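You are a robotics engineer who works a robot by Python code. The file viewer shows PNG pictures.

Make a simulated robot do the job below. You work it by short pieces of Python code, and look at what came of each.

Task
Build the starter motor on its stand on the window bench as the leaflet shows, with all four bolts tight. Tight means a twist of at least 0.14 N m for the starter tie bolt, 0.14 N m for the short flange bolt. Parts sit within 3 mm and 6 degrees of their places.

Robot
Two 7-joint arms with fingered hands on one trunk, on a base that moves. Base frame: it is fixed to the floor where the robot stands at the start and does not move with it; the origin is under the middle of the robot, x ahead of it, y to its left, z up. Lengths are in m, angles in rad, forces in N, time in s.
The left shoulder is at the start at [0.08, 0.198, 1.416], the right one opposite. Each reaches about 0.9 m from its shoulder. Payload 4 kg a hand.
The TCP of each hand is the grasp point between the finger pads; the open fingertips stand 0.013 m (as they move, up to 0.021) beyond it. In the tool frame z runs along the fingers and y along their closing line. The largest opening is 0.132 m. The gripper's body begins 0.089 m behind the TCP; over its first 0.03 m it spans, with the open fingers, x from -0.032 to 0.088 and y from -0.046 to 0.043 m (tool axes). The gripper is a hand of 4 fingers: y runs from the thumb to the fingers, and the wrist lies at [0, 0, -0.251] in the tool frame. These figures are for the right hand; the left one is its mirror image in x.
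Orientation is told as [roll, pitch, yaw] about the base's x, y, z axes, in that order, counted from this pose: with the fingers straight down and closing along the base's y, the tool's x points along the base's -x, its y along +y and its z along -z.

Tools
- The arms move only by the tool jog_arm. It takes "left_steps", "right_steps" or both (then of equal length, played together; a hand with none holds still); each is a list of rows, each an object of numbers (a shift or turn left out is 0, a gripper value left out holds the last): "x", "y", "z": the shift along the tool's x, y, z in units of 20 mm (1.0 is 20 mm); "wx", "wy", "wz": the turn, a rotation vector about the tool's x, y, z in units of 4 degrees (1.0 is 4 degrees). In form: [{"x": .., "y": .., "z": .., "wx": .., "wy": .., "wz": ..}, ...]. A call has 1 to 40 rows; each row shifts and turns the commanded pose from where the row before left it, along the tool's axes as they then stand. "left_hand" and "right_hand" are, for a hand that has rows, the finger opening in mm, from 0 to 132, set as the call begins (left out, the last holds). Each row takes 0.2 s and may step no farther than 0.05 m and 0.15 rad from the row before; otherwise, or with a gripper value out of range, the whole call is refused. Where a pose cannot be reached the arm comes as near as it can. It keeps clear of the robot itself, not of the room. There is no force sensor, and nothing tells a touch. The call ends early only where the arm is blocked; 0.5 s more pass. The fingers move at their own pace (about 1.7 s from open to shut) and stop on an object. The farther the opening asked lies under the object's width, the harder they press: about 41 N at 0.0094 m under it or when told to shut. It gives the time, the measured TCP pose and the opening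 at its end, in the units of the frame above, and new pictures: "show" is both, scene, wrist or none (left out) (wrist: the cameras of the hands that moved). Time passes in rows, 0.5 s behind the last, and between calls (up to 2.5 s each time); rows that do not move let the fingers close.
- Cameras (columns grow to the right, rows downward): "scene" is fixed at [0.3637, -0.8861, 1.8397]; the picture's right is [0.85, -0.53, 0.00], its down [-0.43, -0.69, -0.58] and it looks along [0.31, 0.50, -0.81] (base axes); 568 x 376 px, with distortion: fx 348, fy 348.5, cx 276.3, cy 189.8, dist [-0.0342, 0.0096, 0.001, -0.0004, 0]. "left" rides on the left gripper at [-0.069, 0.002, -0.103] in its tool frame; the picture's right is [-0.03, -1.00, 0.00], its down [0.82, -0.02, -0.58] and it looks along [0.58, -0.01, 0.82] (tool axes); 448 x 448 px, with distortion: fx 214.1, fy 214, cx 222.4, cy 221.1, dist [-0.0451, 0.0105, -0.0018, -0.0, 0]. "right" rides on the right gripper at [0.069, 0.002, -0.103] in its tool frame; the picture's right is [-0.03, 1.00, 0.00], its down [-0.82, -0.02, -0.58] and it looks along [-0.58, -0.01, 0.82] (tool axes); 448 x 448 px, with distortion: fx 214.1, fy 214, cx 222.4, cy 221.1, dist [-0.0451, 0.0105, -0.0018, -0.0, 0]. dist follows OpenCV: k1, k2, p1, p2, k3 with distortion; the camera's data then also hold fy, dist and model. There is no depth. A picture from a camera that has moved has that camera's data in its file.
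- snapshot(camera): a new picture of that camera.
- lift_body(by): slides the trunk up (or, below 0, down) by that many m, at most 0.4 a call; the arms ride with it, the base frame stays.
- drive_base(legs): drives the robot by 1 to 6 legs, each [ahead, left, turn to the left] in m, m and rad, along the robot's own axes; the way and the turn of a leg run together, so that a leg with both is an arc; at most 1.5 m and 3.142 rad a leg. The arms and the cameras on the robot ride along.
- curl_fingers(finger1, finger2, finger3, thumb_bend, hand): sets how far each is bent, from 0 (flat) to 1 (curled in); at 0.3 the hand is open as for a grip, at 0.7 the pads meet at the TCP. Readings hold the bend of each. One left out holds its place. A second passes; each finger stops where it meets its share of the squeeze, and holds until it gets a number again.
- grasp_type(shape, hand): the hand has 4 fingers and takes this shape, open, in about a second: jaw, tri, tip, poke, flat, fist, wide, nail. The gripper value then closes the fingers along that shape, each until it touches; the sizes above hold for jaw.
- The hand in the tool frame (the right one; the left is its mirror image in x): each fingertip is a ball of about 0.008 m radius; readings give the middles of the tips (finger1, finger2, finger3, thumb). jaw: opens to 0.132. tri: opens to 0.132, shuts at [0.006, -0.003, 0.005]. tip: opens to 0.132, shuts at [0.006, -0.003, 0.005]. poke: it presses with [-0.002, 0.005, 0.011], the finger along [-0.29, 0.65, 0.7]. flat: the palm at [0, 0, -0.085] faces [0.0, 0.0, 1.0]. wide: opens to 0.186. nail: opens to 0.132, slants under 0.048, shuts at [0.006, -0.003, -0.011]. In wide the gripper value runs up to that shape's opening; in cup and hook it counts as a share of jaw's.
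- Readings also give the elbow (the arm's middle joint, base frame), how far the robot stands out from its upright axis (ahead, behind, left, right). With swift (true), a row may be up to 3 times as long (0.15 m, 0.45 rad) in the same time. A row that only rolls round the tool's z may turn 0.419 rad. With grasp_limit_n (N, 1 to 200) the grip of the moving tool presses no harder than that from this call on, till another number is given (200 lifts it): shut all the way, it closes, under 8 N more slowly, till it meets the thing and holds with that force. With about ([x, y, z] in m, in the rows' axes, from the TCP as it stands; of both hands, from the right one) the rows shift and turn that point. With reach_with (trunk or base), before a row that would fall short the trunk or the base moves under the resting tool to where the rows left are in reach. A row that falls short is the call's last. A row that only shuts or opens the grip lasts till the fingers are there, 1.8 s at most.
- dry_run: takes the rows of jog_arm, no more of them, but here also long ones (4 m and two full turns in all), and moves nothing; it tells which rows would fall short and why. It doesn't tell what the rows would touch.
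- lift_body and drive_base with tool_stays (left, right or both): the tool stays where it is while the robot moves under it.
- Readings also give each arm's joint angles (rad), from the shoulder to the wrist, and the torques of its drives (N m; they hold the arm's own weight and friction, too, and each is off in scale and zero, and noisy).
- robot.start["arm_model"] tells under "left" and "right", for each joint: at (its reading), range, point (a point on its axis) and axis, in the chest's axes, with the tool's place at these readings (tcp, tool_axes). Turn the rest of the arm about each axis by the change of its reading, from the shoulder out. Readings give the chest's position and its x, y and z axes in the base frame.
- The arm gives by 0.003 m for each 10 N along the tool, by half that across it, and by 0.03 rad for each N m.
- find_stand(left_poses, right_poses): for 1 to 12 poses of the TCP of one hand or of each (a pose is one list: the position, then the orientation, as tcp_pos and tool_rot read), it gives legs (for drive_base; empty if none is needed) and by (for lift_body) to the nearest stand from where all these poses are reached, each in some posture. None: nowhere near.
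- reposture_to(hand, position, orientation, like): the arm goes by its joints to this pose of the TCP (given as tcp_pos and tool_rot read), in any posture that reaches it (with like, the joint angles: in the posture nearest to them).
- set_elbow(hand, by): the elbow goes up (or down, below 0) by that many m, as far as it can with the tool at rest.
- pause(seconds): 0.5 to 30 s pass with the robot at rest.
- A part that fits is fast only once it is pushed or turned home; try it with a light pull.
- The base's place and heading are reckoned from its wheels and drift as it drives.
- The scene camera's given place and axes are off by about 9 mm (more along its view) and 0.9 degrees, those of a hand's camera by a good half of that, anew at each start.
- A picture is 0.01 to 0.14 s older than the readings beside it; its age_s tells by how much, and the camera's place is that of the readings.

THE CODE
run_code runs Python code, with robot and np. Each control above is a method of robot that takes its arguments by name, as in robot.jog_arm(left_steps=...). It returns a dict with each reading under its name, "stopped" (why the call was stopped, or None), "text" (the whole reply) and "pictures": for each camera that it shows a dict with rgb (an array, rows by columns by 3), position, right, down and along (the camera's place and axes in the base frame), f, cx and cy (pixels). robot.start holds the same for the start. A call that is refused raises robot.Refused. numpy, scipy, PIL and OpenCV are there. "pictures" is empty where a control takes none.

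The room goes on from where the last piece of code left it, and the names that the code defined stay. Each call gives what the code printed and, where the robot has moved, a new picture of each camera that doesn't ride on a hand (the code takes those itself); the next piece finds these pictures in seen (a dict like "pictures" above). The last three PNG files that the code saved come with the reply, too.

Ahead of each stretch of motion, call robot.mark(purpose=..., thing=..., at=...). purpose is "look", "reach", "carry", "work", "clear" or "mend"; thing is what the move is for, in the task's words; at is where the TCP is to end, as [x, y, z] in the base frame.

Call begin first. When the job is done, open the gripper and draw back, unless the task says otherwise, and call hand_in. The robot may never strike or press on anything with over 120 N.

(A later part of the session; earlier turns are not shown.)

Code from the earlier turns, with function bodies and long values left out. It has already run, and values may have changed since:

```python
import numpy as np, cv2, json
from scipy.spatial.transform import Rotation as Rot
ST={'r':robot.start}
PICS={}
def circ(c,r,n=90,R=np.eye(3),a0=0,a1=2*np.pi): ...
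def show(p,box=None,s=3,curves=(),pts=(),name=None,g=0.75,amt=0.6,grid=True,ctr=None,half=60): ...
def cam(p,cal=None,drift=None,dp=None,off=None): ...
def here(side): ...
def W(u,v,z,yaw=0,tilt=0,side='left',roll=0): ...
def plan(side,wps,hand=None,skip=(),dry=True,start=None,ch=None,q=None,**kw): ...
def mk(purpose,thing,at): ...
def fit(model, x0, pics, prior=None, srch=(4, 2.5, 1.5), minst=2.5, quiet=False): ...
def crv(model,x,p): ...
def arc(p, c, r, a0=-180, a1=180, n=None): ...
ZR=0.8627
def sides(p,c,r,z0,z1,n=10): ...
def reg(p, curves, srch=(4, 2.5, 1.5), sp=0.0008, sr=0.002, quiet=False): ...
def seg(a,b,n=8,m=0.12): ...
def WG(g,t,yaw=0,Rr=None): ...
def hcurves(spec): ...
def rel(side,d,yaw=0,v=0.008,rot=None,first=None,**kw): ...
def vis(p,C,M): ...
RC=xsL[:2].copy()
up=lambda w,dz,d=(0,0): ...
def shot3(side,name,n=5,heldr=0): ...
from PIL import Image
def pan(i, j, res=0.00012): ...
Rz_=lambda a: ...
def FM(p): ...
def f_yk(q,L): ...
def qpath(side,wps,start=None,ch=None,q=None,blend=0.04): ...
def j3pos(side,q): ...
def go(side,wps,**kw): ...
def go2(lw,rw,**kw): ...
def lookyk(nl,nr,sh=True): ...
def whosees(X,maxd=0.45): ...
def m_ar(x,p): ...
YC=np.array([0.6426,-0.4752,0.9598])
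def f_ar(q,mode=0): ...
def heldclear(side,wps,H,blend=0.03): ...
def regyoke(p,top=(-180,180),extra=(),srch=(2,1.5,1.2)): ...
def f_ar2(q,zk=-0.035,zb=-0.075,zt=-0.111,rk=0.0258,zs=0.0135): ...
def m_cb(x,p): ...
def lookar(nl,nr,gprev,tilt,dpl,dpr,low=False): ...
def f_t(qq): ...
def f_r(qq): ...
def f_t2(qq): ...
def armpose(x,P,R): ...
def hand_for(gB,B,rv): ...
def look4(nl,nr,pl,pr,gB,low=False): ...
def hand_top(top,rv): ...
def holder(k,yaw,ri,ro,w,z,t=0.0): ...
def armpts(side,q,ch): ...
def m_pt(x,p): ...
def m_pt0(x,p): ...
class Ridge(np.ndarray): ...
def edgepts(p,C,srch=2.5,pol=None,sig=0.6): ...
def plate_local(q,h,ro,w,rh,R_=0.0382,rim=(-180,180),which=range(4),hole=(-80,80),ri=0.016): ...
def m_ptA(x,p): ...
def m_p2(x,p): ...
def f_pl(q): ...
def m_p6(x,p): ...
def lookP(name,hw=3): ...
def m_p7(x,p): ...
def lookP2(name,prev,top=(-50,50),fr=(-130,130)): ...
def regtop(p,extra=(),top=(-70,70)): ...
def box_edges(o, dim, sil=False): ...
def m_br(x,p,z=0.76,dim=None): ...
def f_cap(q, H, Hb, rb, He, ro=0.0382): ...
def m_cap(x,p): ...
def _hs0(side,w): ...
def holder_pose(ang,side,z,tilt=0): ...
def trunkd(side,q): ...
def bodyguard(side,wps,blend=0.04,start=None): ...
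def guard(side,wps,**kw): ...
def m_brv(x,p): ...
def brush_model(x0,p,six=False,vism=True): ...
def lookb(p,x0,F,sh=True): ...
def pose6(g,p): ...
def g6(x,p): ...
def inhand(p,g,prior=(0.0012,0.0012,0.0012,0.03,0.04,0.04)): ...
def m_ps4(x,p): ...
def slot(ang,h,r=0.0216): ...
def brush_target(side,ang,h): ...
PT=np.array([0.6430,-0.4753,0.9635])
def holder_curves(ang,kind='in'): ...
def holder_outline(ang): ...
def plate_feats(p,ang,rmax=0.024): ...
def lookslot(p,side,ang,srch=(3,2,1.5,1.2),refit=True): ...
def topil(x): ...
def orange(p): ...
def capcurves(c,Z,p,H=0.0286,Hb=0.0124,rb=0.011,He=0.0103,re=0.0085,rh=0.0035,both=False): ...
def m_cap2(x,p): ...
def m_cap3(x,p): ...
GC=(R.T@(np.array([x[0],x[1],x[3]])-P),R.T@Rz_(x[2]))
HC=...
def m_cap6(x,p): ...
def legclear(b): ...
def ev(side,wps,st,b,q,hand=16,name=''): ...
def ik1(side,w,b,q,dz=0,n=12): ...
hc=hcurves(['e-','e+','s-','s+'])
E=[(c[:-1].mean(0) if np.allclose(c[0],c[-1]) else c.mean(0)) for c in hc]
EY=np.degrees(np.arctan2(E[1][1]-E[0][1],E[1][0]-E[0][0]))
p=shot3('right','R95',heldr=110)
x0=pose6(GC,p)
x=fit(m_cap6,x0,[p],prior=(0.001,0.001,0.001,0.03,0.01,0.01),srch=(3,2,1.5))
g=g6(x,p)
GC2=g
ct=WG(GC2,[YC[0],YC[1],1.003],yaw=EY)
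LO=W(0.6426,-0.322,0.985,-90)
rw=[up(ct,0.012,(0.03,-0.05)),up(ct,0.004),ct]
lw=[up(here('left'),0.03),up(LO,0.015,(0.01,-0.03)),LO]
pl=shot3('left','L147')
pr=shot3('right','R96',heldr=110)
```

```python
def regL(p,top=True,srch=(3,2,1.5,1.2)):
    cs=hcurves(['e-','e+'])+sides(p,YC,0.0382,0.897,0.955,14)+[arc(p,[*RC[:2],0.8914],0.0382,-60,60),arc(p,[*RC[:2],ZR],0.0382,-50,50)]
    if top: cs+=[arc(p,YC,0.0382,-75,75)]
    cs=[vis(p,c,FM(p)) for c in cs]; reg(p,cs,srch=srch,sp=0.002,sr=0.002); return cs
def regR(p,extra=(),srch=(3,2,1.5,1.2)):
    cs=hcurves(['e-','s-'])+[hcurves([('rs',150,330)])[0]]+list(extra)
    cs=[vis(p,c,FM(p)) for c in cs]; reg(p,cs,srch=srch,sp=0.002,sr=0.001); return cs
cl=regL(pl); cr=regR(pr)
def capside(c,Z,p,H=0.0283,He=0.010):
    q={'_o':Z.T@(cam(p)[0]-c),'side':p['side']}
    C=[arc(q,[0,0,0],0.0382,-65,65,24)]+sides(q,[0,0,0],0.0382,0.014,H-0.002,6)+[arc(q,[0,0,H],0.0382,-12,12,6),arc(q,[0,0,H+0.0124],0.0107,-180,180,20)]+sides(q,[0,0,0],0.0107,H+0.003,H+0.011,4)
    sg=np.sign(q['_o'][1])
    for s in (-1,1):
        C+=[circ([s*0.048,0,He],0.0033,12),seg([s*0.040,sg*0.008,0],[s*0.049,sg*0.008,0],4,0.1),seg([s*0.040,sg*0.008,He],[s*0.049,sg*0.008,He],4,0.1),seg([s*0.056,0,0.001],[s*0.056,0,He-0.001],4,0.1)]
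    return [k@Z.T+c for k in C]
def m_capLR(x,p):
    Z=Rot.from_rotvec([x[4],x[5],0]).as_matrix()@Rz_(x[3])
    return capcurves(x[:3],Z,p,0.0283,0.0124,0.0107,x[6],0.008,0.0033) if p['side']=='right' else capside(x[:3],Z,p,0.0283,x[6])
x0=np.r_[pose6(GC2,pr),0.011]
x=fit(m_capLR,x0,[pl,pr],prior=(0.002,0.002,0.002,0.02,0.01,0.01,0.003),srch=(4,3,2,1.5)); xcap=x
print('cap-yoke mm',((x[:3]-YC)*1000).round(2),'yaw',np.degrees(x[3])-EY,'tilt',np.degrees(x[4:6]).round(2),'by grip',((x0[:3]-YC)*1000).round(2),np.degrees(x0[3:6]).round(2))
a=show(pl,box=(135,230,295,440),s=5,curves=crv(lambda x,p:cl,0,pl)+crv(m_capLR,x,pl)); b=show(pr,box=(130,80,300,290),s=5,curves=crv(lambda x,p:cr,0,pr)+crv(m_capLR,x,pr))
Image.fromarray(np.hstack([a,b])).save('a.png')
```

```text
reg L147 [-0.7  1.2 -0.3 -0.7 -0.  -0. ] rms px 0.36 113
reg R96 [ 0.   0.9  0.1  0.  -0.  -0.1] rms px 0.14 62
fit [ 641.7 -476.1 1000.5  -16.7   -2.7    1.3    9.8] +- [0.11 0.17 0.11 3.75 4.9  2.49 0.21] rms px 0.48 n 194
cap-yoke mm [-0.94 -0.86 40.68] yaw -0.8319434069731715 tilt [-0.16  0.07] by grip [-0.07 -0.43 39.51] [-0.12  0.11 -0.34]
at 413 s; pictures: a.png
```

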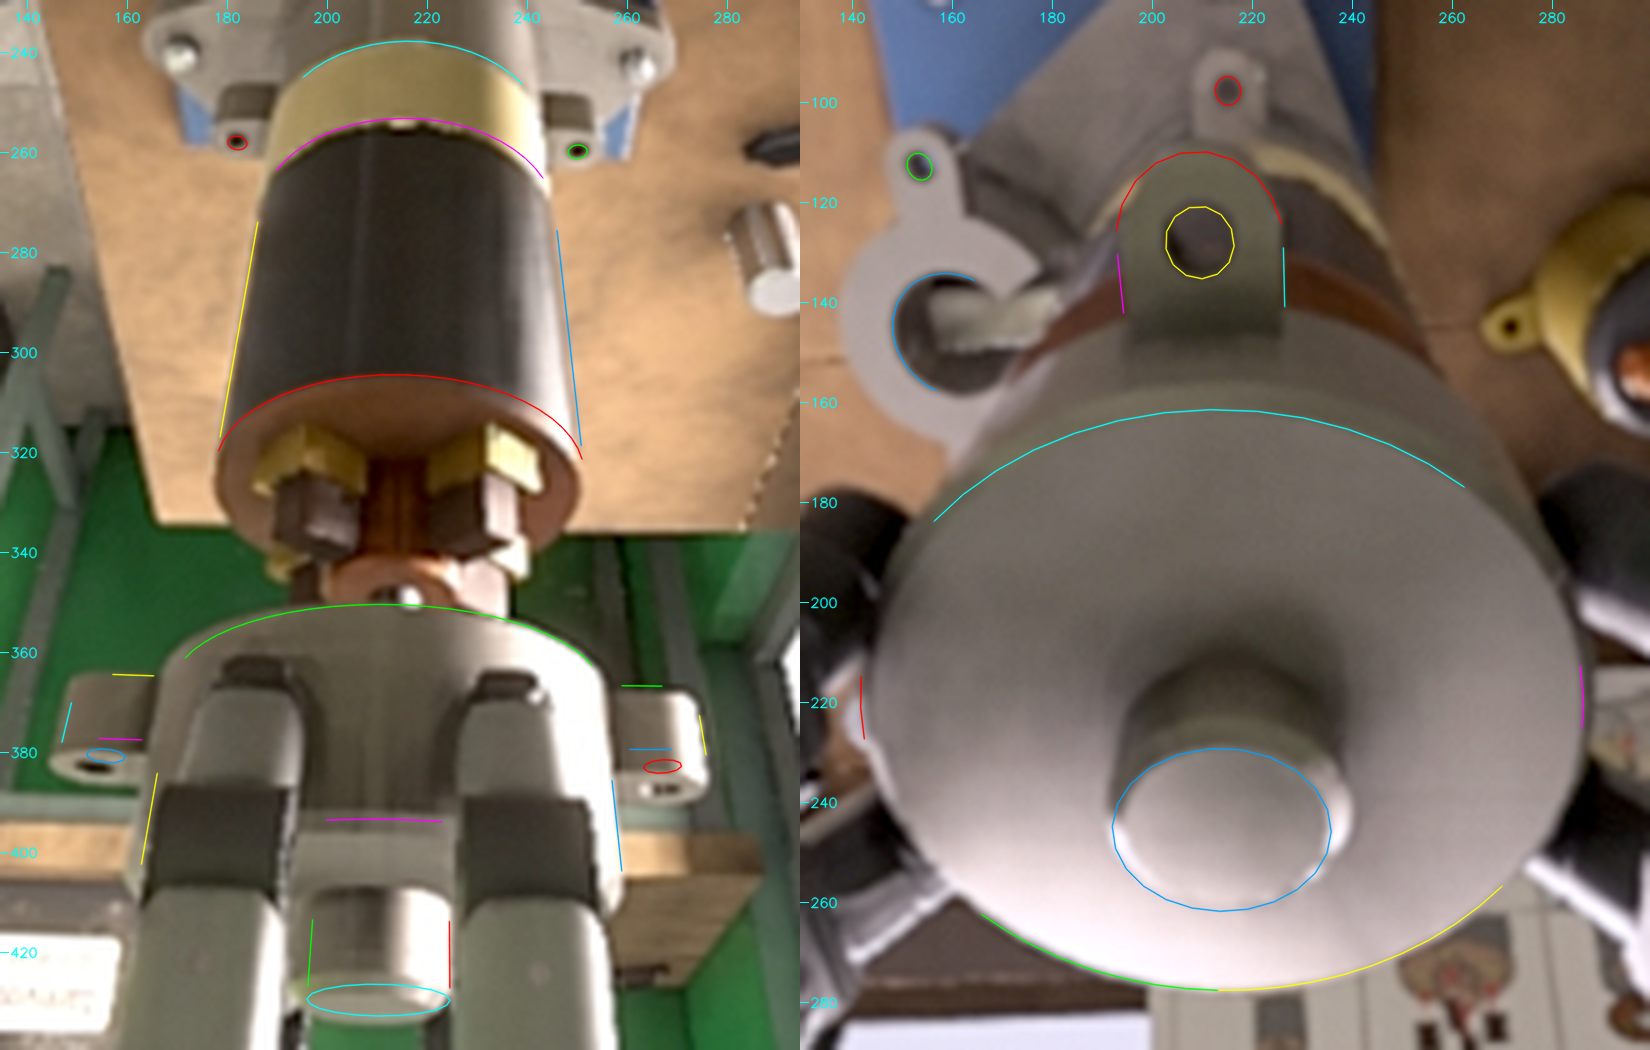

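```python
def capside(c,Z,p,H=0.0283,He=0.012,Hb=0.0124,e0=0.0):
    q={'_o':Z.T@(cam(p)[0]-c),'side':p['side']}
    C=[arc(q,[0,0,0],0.0382,-65,65,24)]+sides(q,[0,0,0],0.0382,0.016,H-0.002,6)+[arc(q,[0,0,H],0.0382,-12,12,6),arc(q,[0,0,H+Hb],0.0107,90,270,12)]+sides(q,[0,0,0],0.0107,H+0.003,H+0.011,4)
    sg=np.sign(q['_o'][1])
    for s in (-1,1):
        C+=[circ([s*0.048,0,He],0.0033,12),seg([s*0.040,sg*0.008,e0],[s*0.049,sg*0.008,e0],4,0.1),seg([s*0.040,sg*0.008,He],[s*0.049,sg*0.008,He],4,0.1),seg([s*0.0558,sg*0.002,0.002],[s*0.0558,sg*0.002,He-0.001],4,0.1)]
    return [k@Z.T+c for k in C]
def m_capLR(x,p):
    Z=Rot.from_rotvec([x[4],x[5],0]).as_matrix()@Rz_(x[3])
    return capcurves(x[:3],Z,p,x[7],x[8],0.0107,x[6],0.008,0.0033) if p['side']=='right' else capside(x[:3],Z,p,x[7],x[6],x[8],x[9])
x0=np.r_[xcap[:6],0.0125,0.0283,0.0124,0]
x=fit(m_capLR,x0,[pl,pr],prior=(0.002,0.002,0.002,0.02,0.01,0.01,0.002,0.001,0.001,0.001),srch=(3,2,1.5,1.2)); xcap=x
print('cap-yoke mm',((x[:3]-YC)*1000).round(2),'yaw',np.degrees(x[3])-EY,'tilt',np.degrees(x[4:6]).round(2))
for pp in (pl,pr):
    y=fit(m_capLR,x,[pp],prior=(0.002,0.002,0.0003,0.02,0.003,0.003,1e-5,1e-5,1e-5,1e-5),srch=(2,1.5,1.2),quiet=True); print(pp['name'],((y[:3]-YC)*1000).round(2),'yaw',np.degrees(y[3])-EY)
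a=show(pl,box=(135,230,295,440),s=5,curves=crv(lambda x,p:cl,0,pl)+crv(m_capLR,x,pl)); b=show(pr,box=(130,80,300,290),s=5,curves=crv(lambda x,p:cr,0,pr)+crv(m_capLR,x,pr))
Image.fromarray(np.hstack([a,b])).save('a.png')
```

```text
fit [ 642.1 -476.  1000.4  -17.7   -6.8  -12.4   12.5   27.9   13.9    0.5] +- [0.11 0.15 0.2  3.8  4.03 2.29 0.23 0.22 0.2  0.27] rms px 0.42 n 190
cap-yoke mm [-0.54 -0.82 40.58] yaw -0.8883316484643408 tilt [-0.39 -0.71]
L147 [-1.67  0.03 40.74] yaw -1.1690605257100295
R96 [ 0.11 -0.61 40.2 ] yaw -0.26934239396409226
at 413 s; pictures: a.png
```

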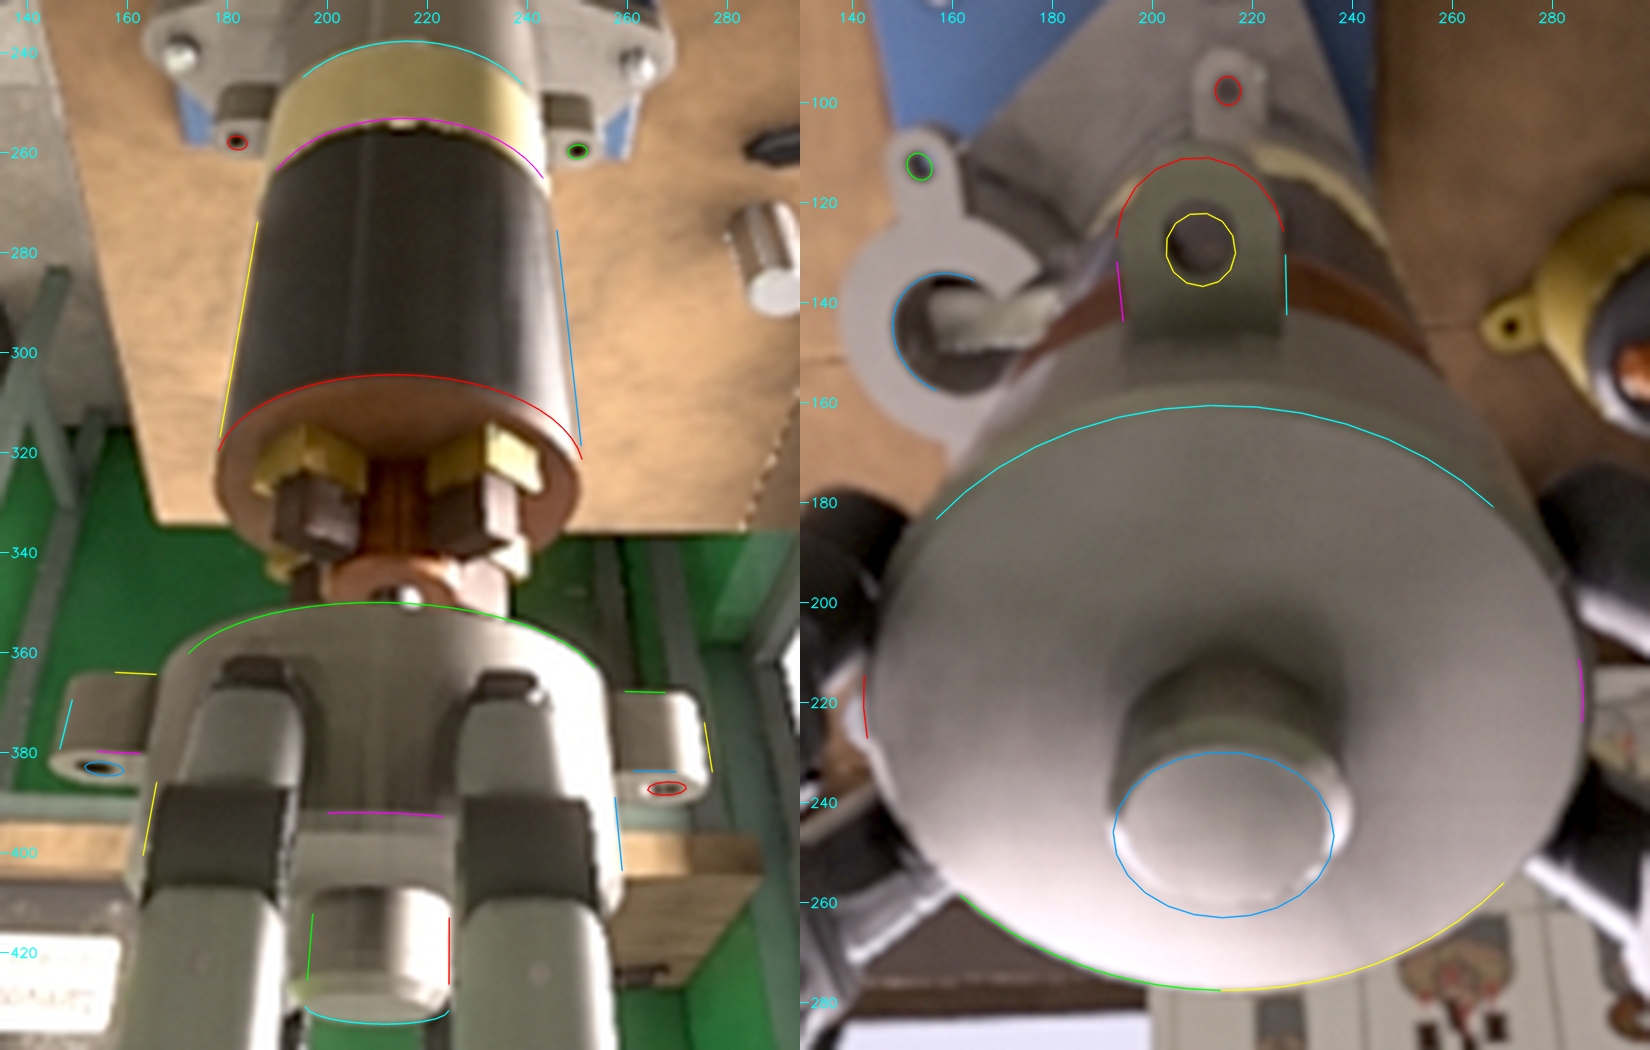

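```python
r=rel('right',[0.0012,0.0006,-0.0215],yaw=0.4,first=[0.0012,0.0006,-0.006],v=0.008)
print(ST['r']['right_joint torques'])
```

```text
right 5 rows; at [ 0.6426 -0.4742  1.0019] err mm [0.6 1.2 0.1] deg [-0.09  0.02 -0.32] grip 0.0615 q [-0.429, -0.136, 0.927, 1.162, 2.131, 2.527, 1.491] t 415.7
[-0.25, 11.22, 12.15, 6.18, -0.07, 0.12, 0.02]
at 416 s; pictures: scene
```

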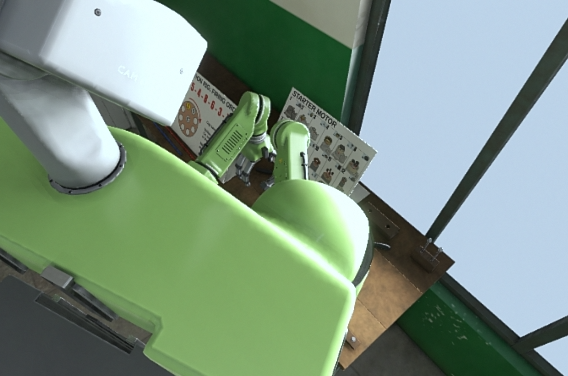

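```python
def lookcap(nl,nr,top=True):
    global xcap
    pl=shot3('left',nl); pr=shot3('right',nr,heldr=110); pl['dp']=PICS['L147']['dp'].copy()
    cl=regL(pl,top); cr=regR(pr); x0=np.r_[pose6(GC3,pr),xcap[6:]]
    x=fit(m_capLR,x0,[pl,pr],prior=(0.002,0.002,0.002,0.02,0.01,0.01,1e-5,1e-5,1e-5,1e-5),srch=(3,2,1.5,1.2)); xcap=x
    print('cap-yoke mm',((x[:3]-YC)*1000).round(2),'yaw',(np.degrees(x[3])-EY).round(2),'tilt',np.degrees(x[4:6]).round(2),'by grip',((x0[:3]-YC)*1000).round(2),ST['r']['right_joint torques'])
    for pp in (pl,pr):
        y=fit(m_capLR,x,[pp],prior=(0.002,0.002,0.0003,0.02,0.003,0.003,1e-5,1e-5,1e-5,1e-5),srch=(2,1.5,1.2),quiet=True); print(pp['name'],((y[:3]-YC)*1000).round(2),'yaw',(np.degrees(y[3])-EY).round(2))
    a=show(pl,box=(135,230,295,410),s=5,curves=crv(lambda x,p:cl,0,pl)+crv(m_capLR,x,pl)); b=show(pr,box=(130,90,300,270),s=5,curves=crv(lambda x,p:cr,0,pr)+crv(m_capLR,x,pr))
    Image.fromarray(np.hstack([a,b])).save('a.png'); return x
GC3=g6(xcap[:6],pr)
x=lookcap('L148','R97')
```

```text
reg L148 [-1.   1.7  0.1 -0.7 -0.1 -0.1] rms px 0.36 111
reg R97 [-0.6  1.  -1.   0.1  0.  -0. ] rms px 0.18 62
fit [ 642.6 -472.8  978.4   -9.3  -14.8  -15.8   12.5   27.9   13.9    0.5] +- [0.11 0.17 0.09 3.73 3.68 2.44 0.01 0.01 0.01 0.01] rms px 0.4 n 180
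cap-yoke mm [ 0.04  2.42 18.56] yaw -0.41 tilt [-0.85 -0.9 ] by grip [ 0.78  1.99 18.15] [-0.25, 11.22, 12.15, 6.18, -0.07, 0.12, 0.02]
L148 [-0.13  3.06 18.72] yaw -0.73
R97 [-0.22  2.45 18.9 ] yaw -0.2
at 416 s; pictures: a.png
```

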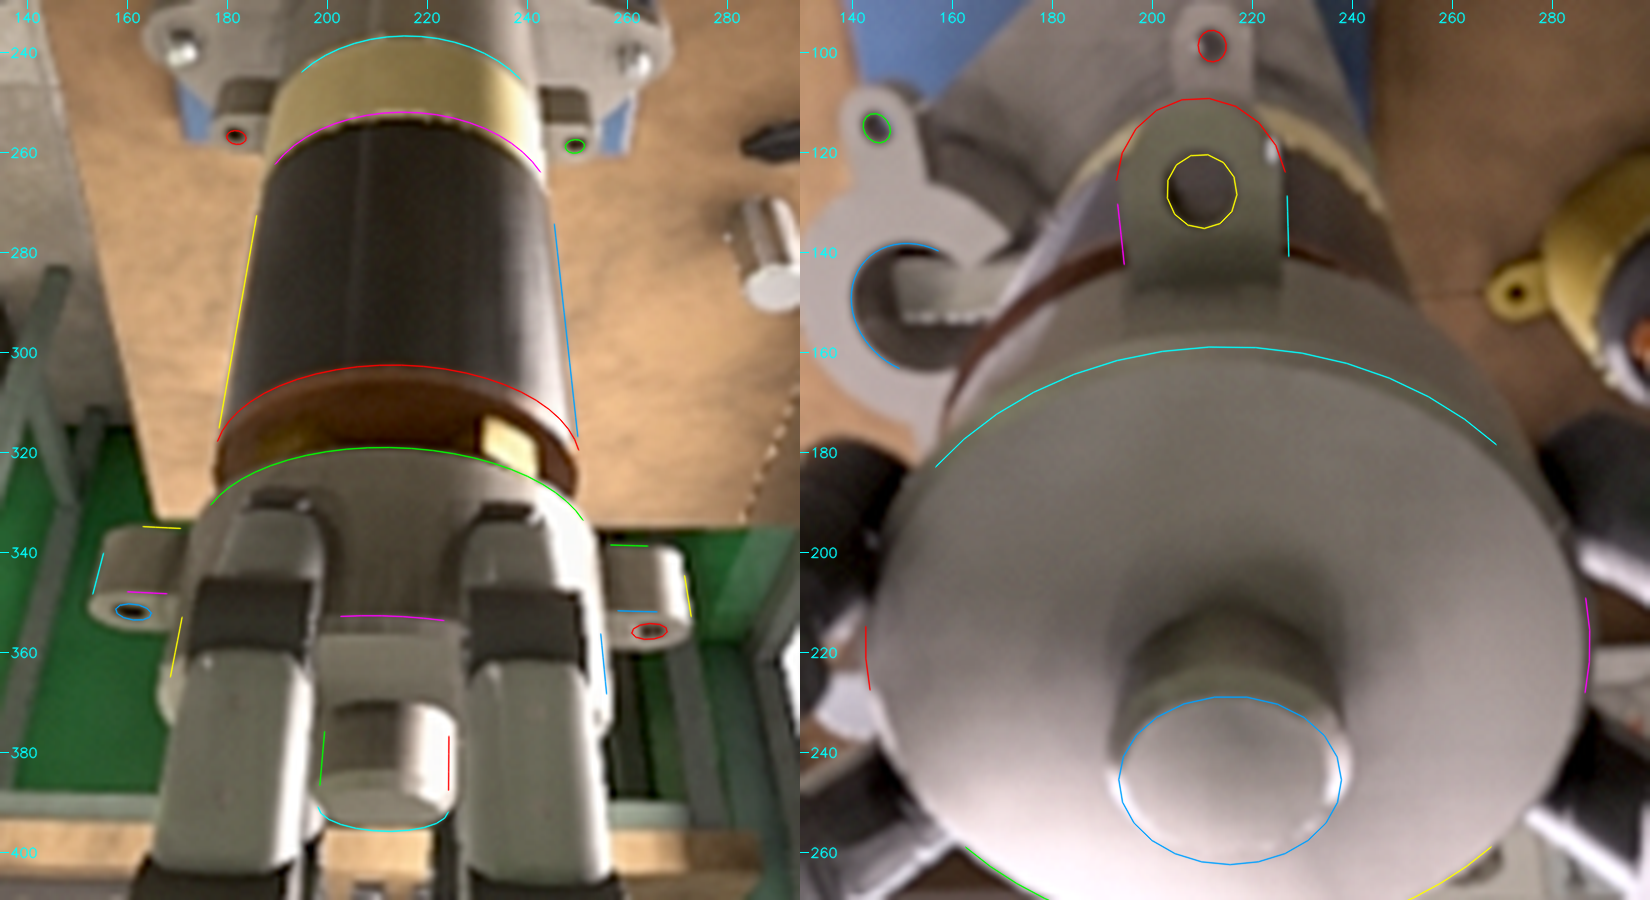

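```python
r=rel('right',[0.0002,-0.0016,-0.001],rot=np.radians([0.6,0.7,0.25]),v=0.004)
```

```text
right 2 rows; at [ 0.6426 -0.4763  1.0014] err mm [ 0.4 -1.6  1.5] deg [-0.27 -0.15  0.24] grip 0.0615 q [-0.421, -0.14, 0.932, 1.161, 2.138, 2.532, 1.471] t 416.6
at 417 s; pictures: scene
```

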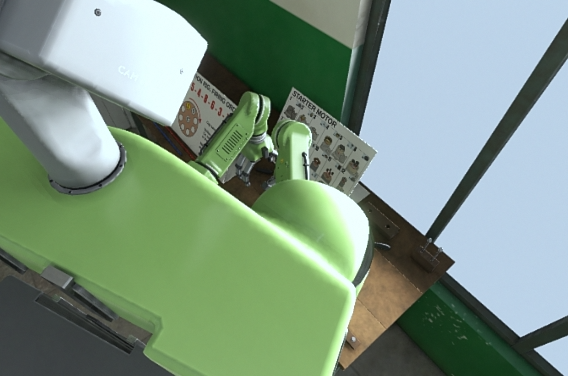

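```python
x=lookcap('L149','R98')
```

```text
reg L149 [-1.   1.6  0.1 -0.7 -0.1 -0.1] rms px 0.38 114
reg R98 [-0.1  1.1  0.2  0.   0.  -0.1] rms px 0.17 62
fit [ 643.7 -475.   978.5    3.    -9.6   -8.7   12.5   27.9   13.9    0.5] +- [0.11 0.18 0.09 4.05 3.83 2.53 0.01 0.01 0.01 0.01] rms px 0.42 n 184
cap-yoke mm [ 1.06  0.24 18.7 ] yaw 0.3 tilt [-0.55 -0.5 ] by grip [ 1.15 -0.03 18.83] [-0.42, 11.67, 11.71, 6.26, 0.0, 0.08, 0.05]
L149 [ 0.11  0.64 18.77] yaw 0.04
R98 [ 1.07  0.31 18.8 ] yaw 0.39
at 417 s; pictures: a.png
```

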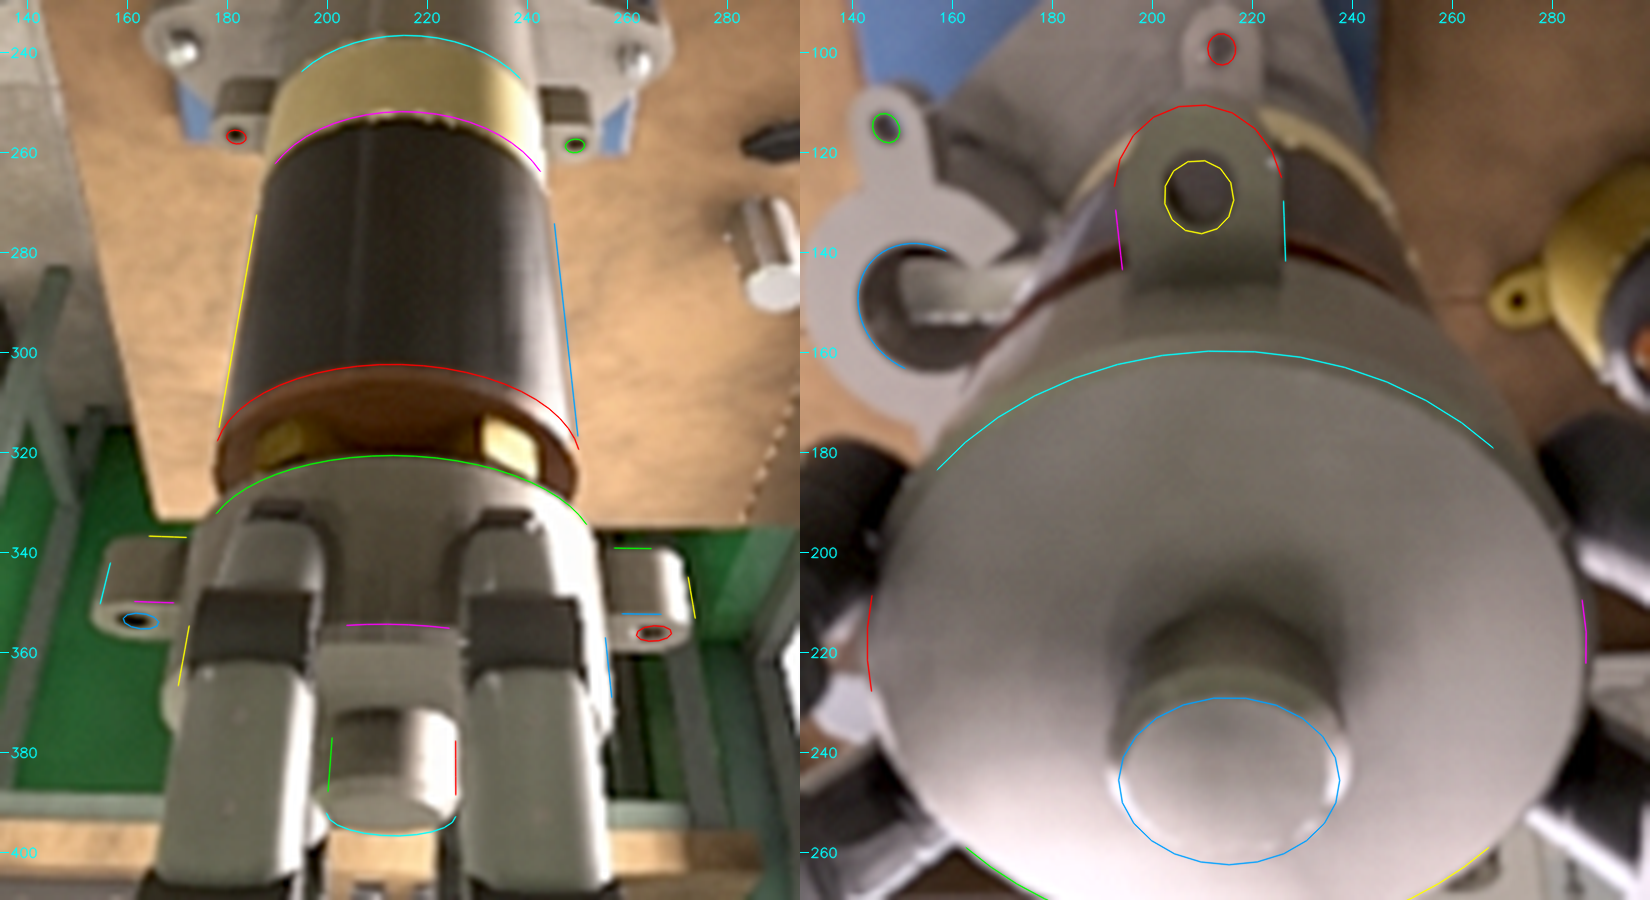

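```python
r=rel('right',[0,0,-0.011],v=0.003); print(ST['r']['right_joint torques'])
```

```text
right 6 rows; at [ 0.6433 -0.476   0.9911] err mm [ 0.6 -0.7  0.5] deg [-0.09 -0.01 -0.07] grip 0.0615 q [-0.419, -0.127, 0.887, 1.175, 2.169, 2.491, 1.503] t 418.3
[-0.39, 11.42, 11.63, 6.4, 0.05, 0.01, 0.06]
at 418 s; pictures: scene
```

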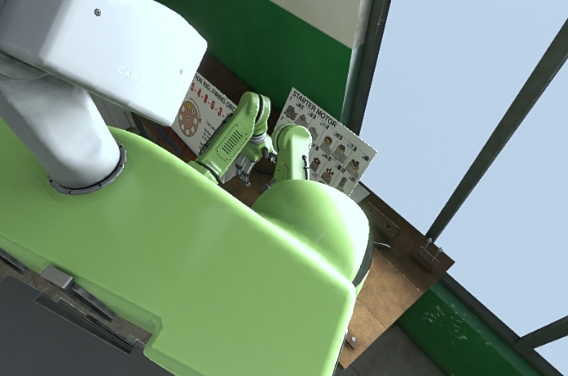

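```python
x=lookcap('L150','R99')
```

```text
reg L150 [-1.   1.7  0.2 -0.7 -0.1 -0.1] rms px 0.37 113
reg R99 [-0.4  1.1 -0.2  0.   0.  -0.1] rms px 0.15 62
fit [ 643.8 -474.7  967.9   -8.7  -14.    -5.1   12.5   27.9   13.9    0.5] +- [0.12 0.19 0.1  4.12 4.08 2.89 0.01 0.01 0.01 0.01] rms px 0.42 n 182
cap-yoke mm [1.15 0.51 8.07] yaw -0.38 tilt [-0.8  -0.29] by grip [1.49 0.35 8.15] [-0.39, 11.42, 11.63, 6.4, 0.05, 0.01, 0.06]
L150 [0.41 0.92 8.08] yaw -0.29
R99 [0.76 0.5  8.57] yaw -0.21
at 418 s; pictures: a.png
```

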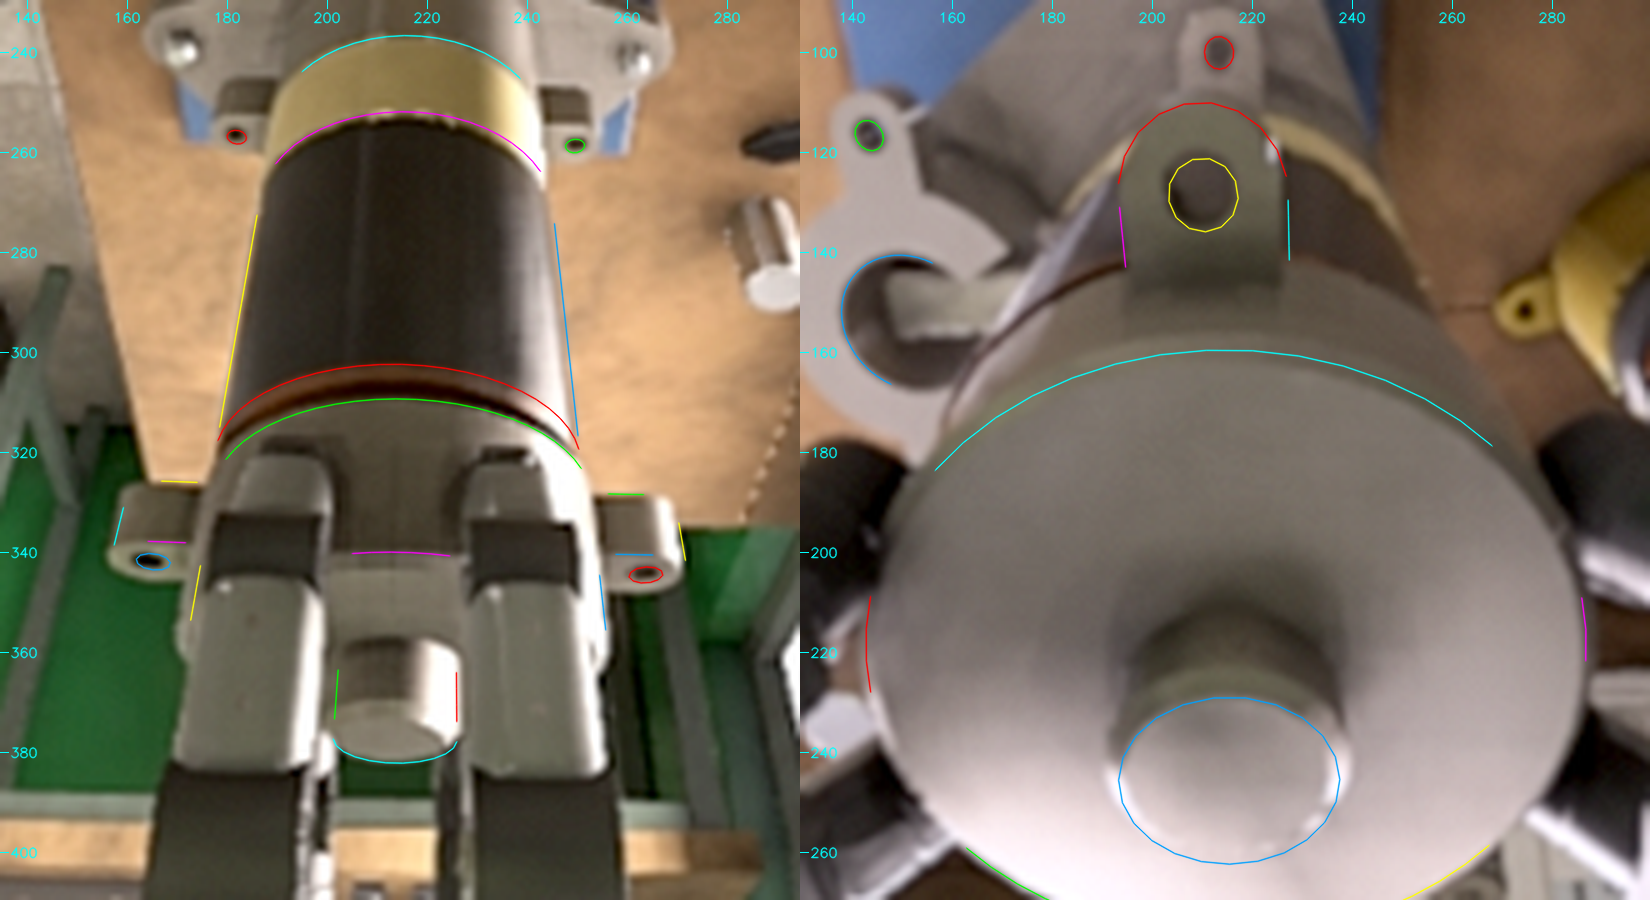

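```python
r=rel('right',[0,0,-0.0058],v=0.002); print(ST['r']['right_joint torques'])
```

```text
right 5 rows; at [ 0.6413 -0.4749  0.9856] err mm [-1.7 -0.1  0.5] deg [0.02 0.02 0.07] grip 0.0615 q [-0.421, -0.122, 0.864, 1.18, 2.187, 2.47, 1.522] t 419.8
[-0.36, 11.63, 11.49, 5.8, -0.02, 0.11, 0.01]
at 420 s; pictures: scene
```

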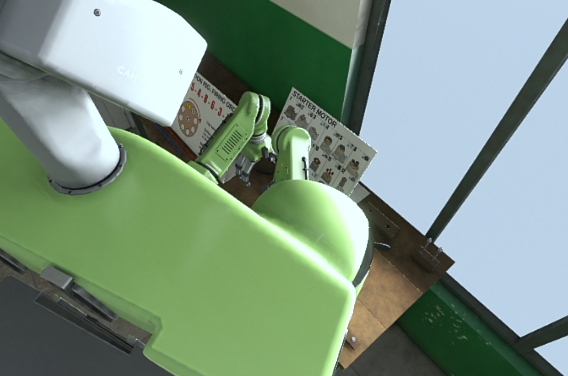

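```python
x=lookcap('L151','R100')
```

```text
reg L151 [-0.6  1.9  0.  -0.6  0.4 -0. ] rms px 0.4 119
reg R100 [ 0.5  0.4 -0.4  0.  -0.   0. ] rms px 0.11 62
fit [ 642.9 -474.5  961.8    2.9  -18.9   -5.9   12.5   27.9   13.9    0.5] +- [0.13 0.19 0.11 4.1  4.31 3.11 0.01 0.01 0.01 0.01] rms px 0.45 n 191
cap-yoke mm [0.34 0.72 1.97] yaw 0.29 tilt [-1.09 -0.34] by grip [0.35 0.63 2.42] [-0.36, 11.63, 11.49, 5.8, -0.02, 0.11, 0.01]
L151 [-0.45  1.68  2.17] yaw 0.39
R100 [-0.02  0.5   2.48] yaw 0.09
at 420 s; pictures: a.png
```

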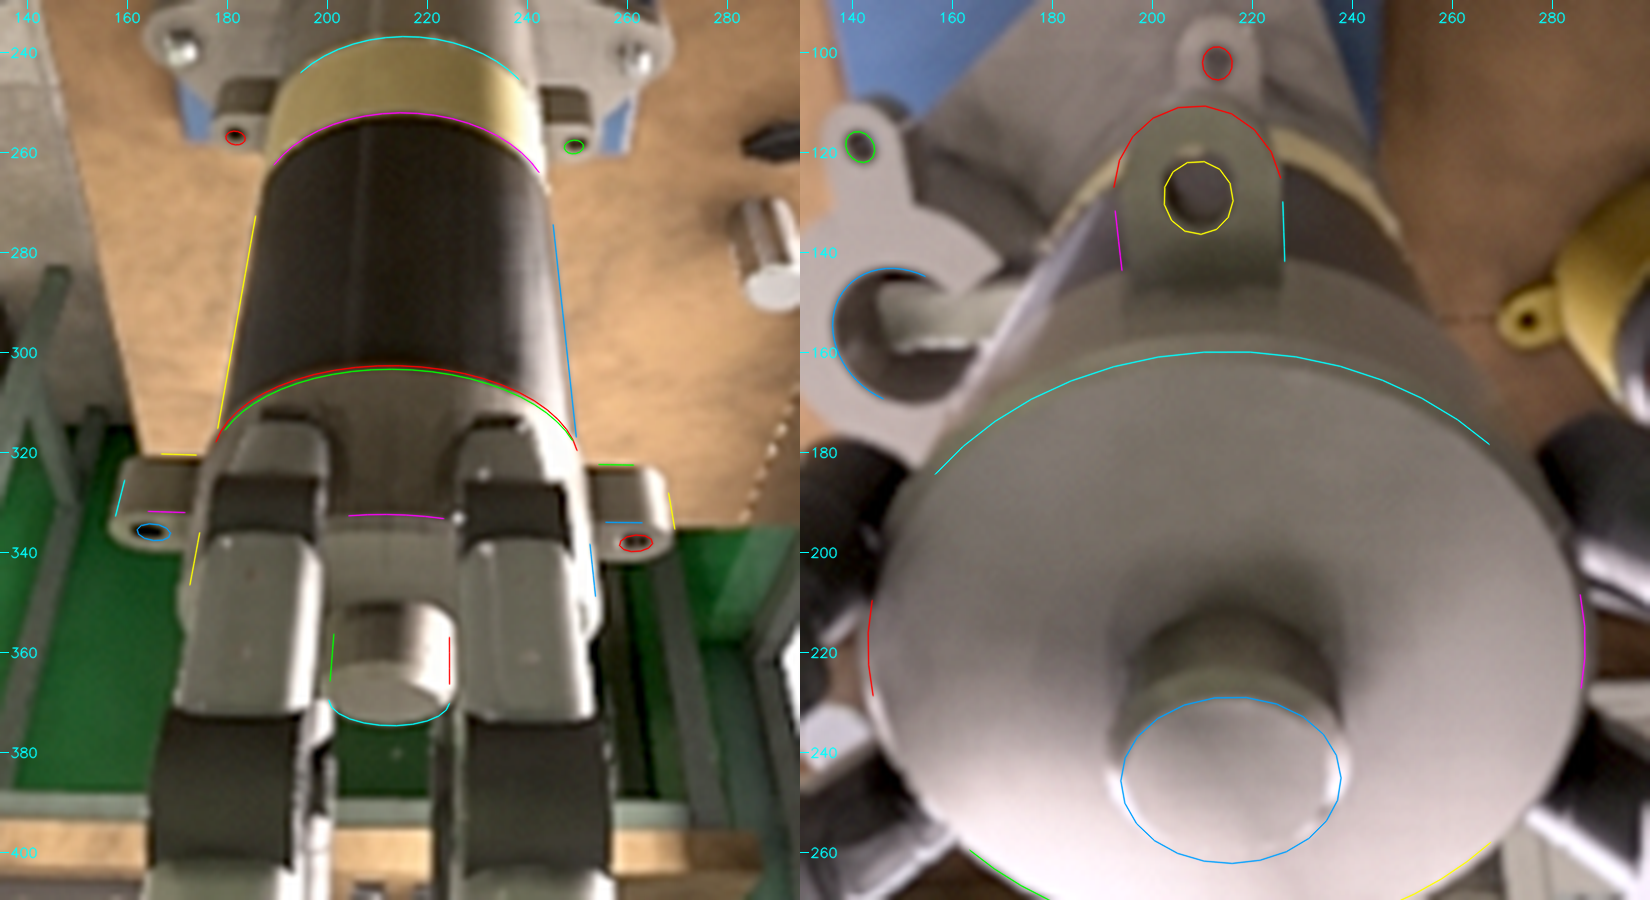

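```python
ims=[show(PICS[n],box=(165,232,265,345),s=9,amt=0.3) for n in ('L150','L151')]
Image.fromarray(np.hstack(ims)).save('a.png')
ims=[topil(pan(1,2)),topil(pan(1,3)),topil(pan(1,4))]
Image.fromarray(np.hstack(ims).astype(np.uint8)).save('b.png')
```

```text
at 420 s; pictures: a.png, b.png
```

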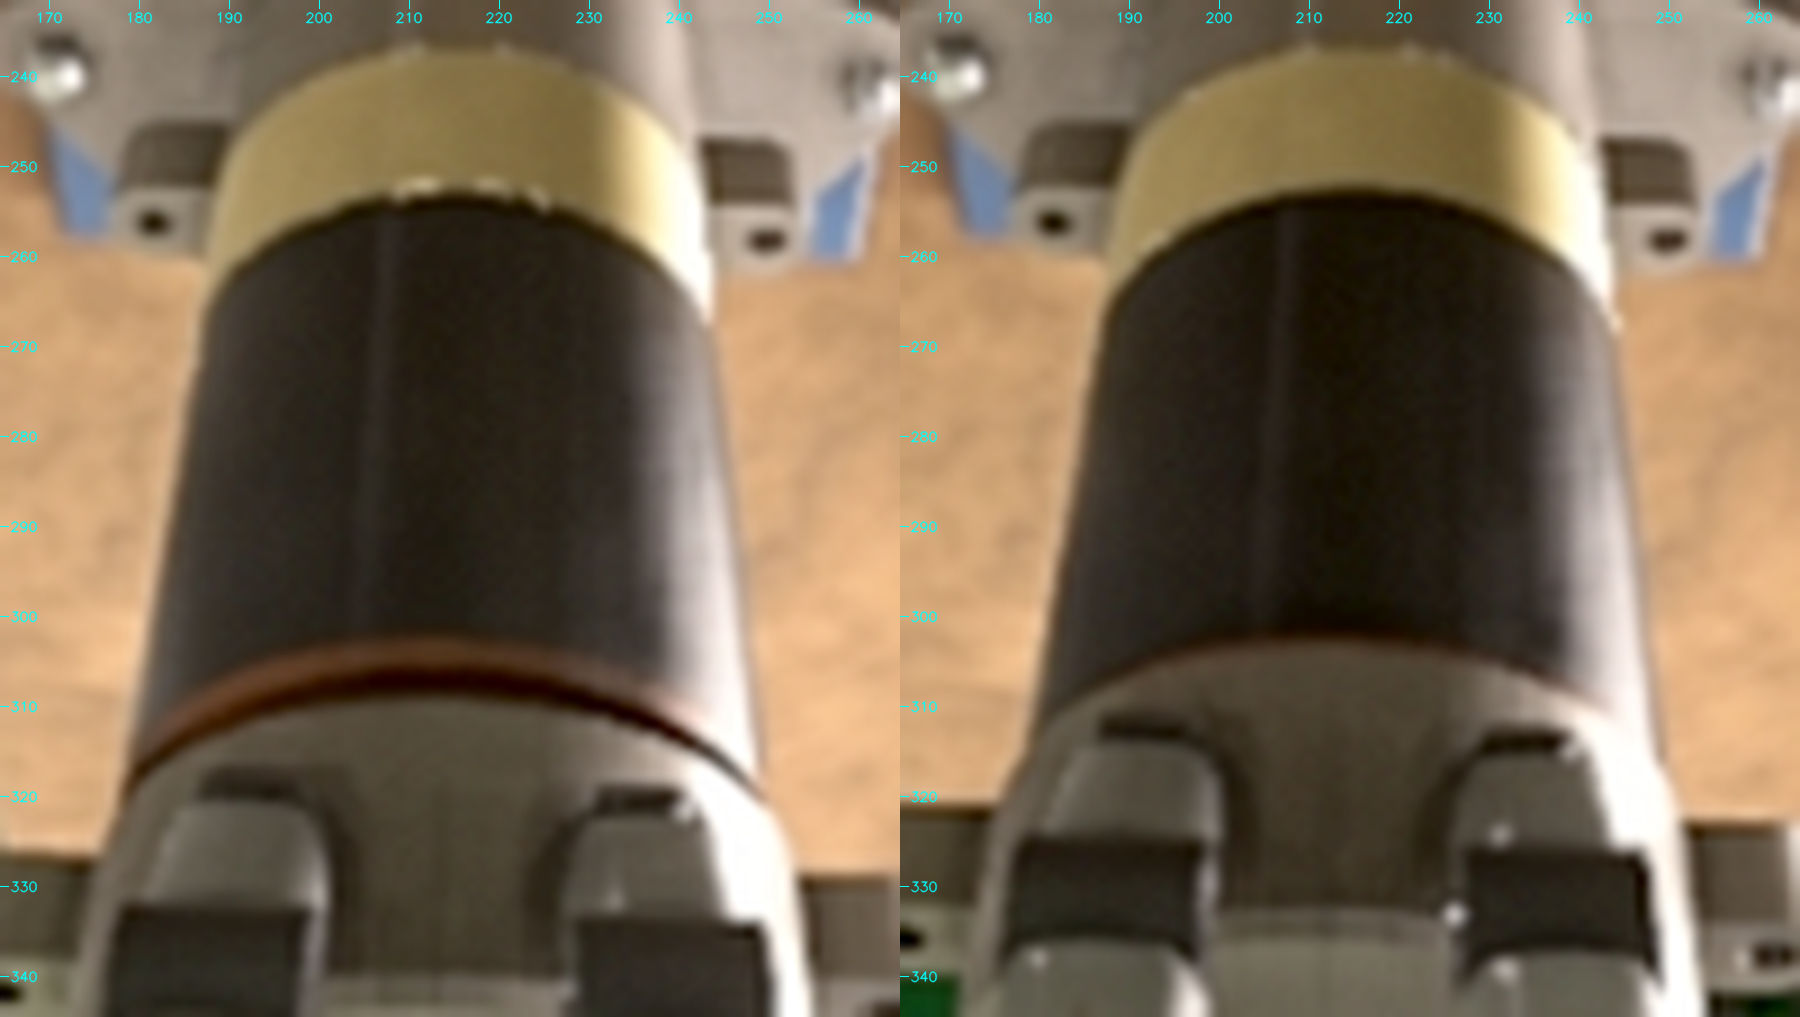

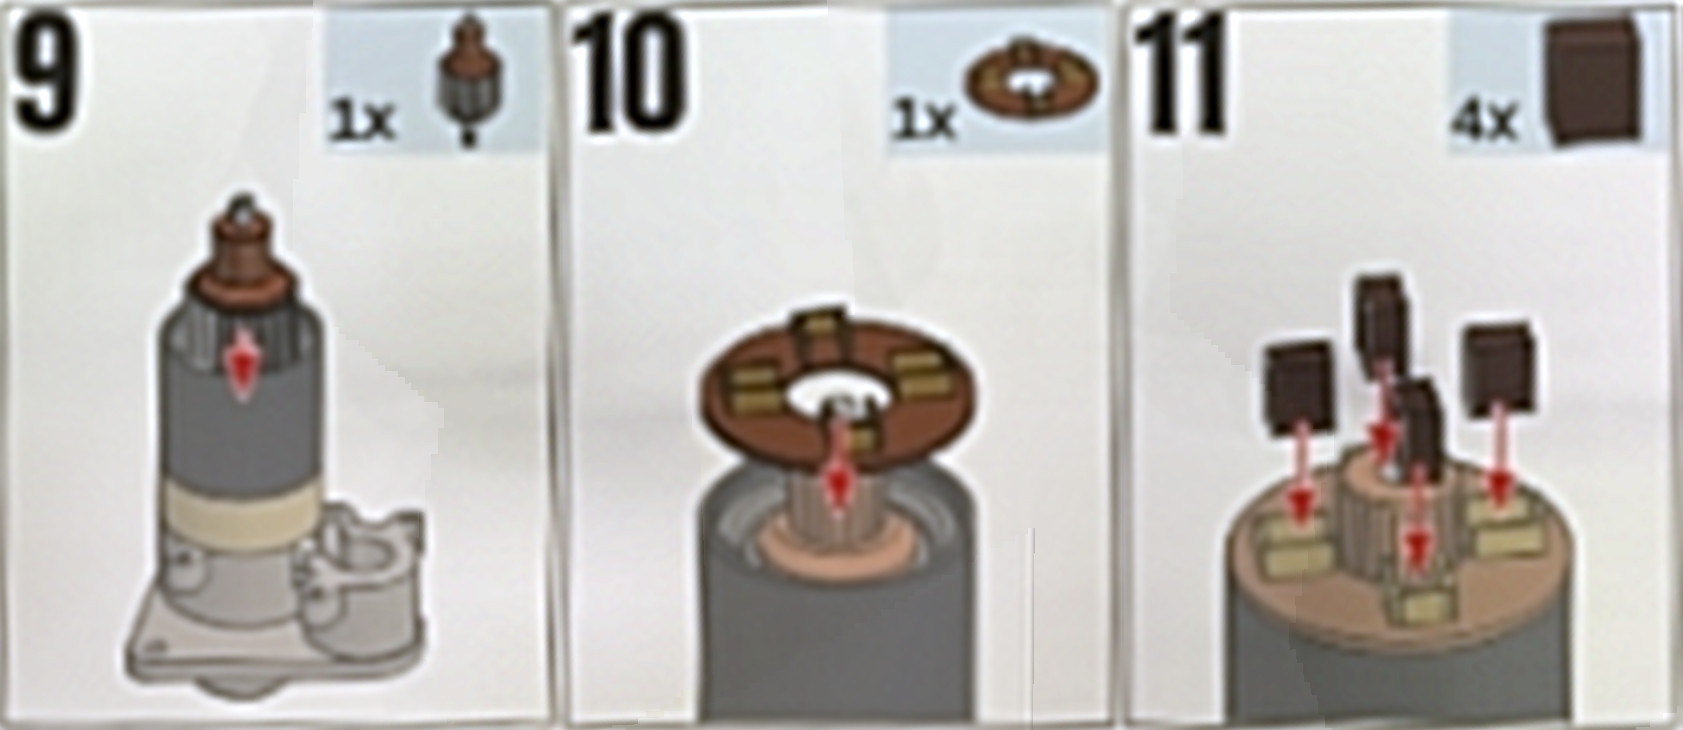

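```python
mk('work','end cap',here('right')[0]+[0,0,-0.001])
r=rel('right',[0,0,-0.0025],v=0.002); print(ST['r']['right_joint torques'])
```

```text
right 3 rows; at [ 0.6414 -0.4757  0.9842] err mm [-0.5 -1.1  1.5] deg [-0.03 -0.04 -0.02] grip 0.0601 q [-0.422, -0.122, 0.86, 1.183, 2.189, 2.466, 1.525] t 420.9
[-0.23, 9.64, 10.14, 5.36, 0.03, 0.0, 0.04]
at 421 s; pictures: scene
```

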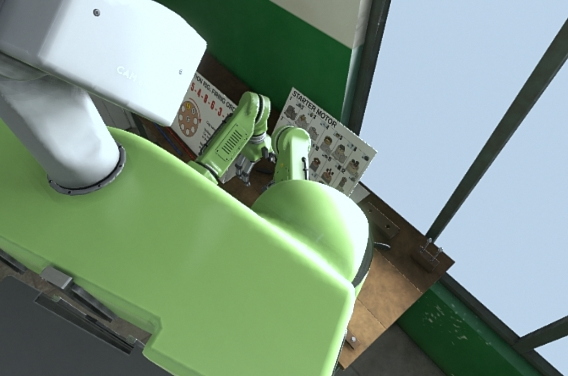

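```python
x=lookcap('L152','R101',top=False)
ims=[show(PICS[n],box=(150,280,280,390),s=7,amt=0.3) for n in ('L151','L152')]
Image.fromarray(np.hstack(ims)).save('b.png')
```

```text
reg L152 [-0.7  1.8  0.3 -0.5  0.2 -0. ] rms px 0.37 93
reg R101 [-0.1  1.1 -0.4  0.   0.  -0.1] rms px 0.13 62
fit [ 641.7 -475.   961.9    7.9  -18.8   -4.6   12.5   27.9   13.9    0.5] +- [0.11 0.16 0.1  3.64 4.08 2.77 0.01 0.01 0.01 0.01] rms px 0.42 n 189
cap-yoke mm [-0.93  0.19  2.05] yaw 0.58 tilt [-1.08 -0.26] by grip [-0.07  0.6   1.05] [-0.23, 9.64, 10.14, 5.36, 0.03, 0.0, 0.04]
L152 [-1.26  0.77  2.24] yaw 0.42
R101 [-0.9   0.06  2.15] yaw 0.6
at 421 s; pictures: a.png, b.png
```

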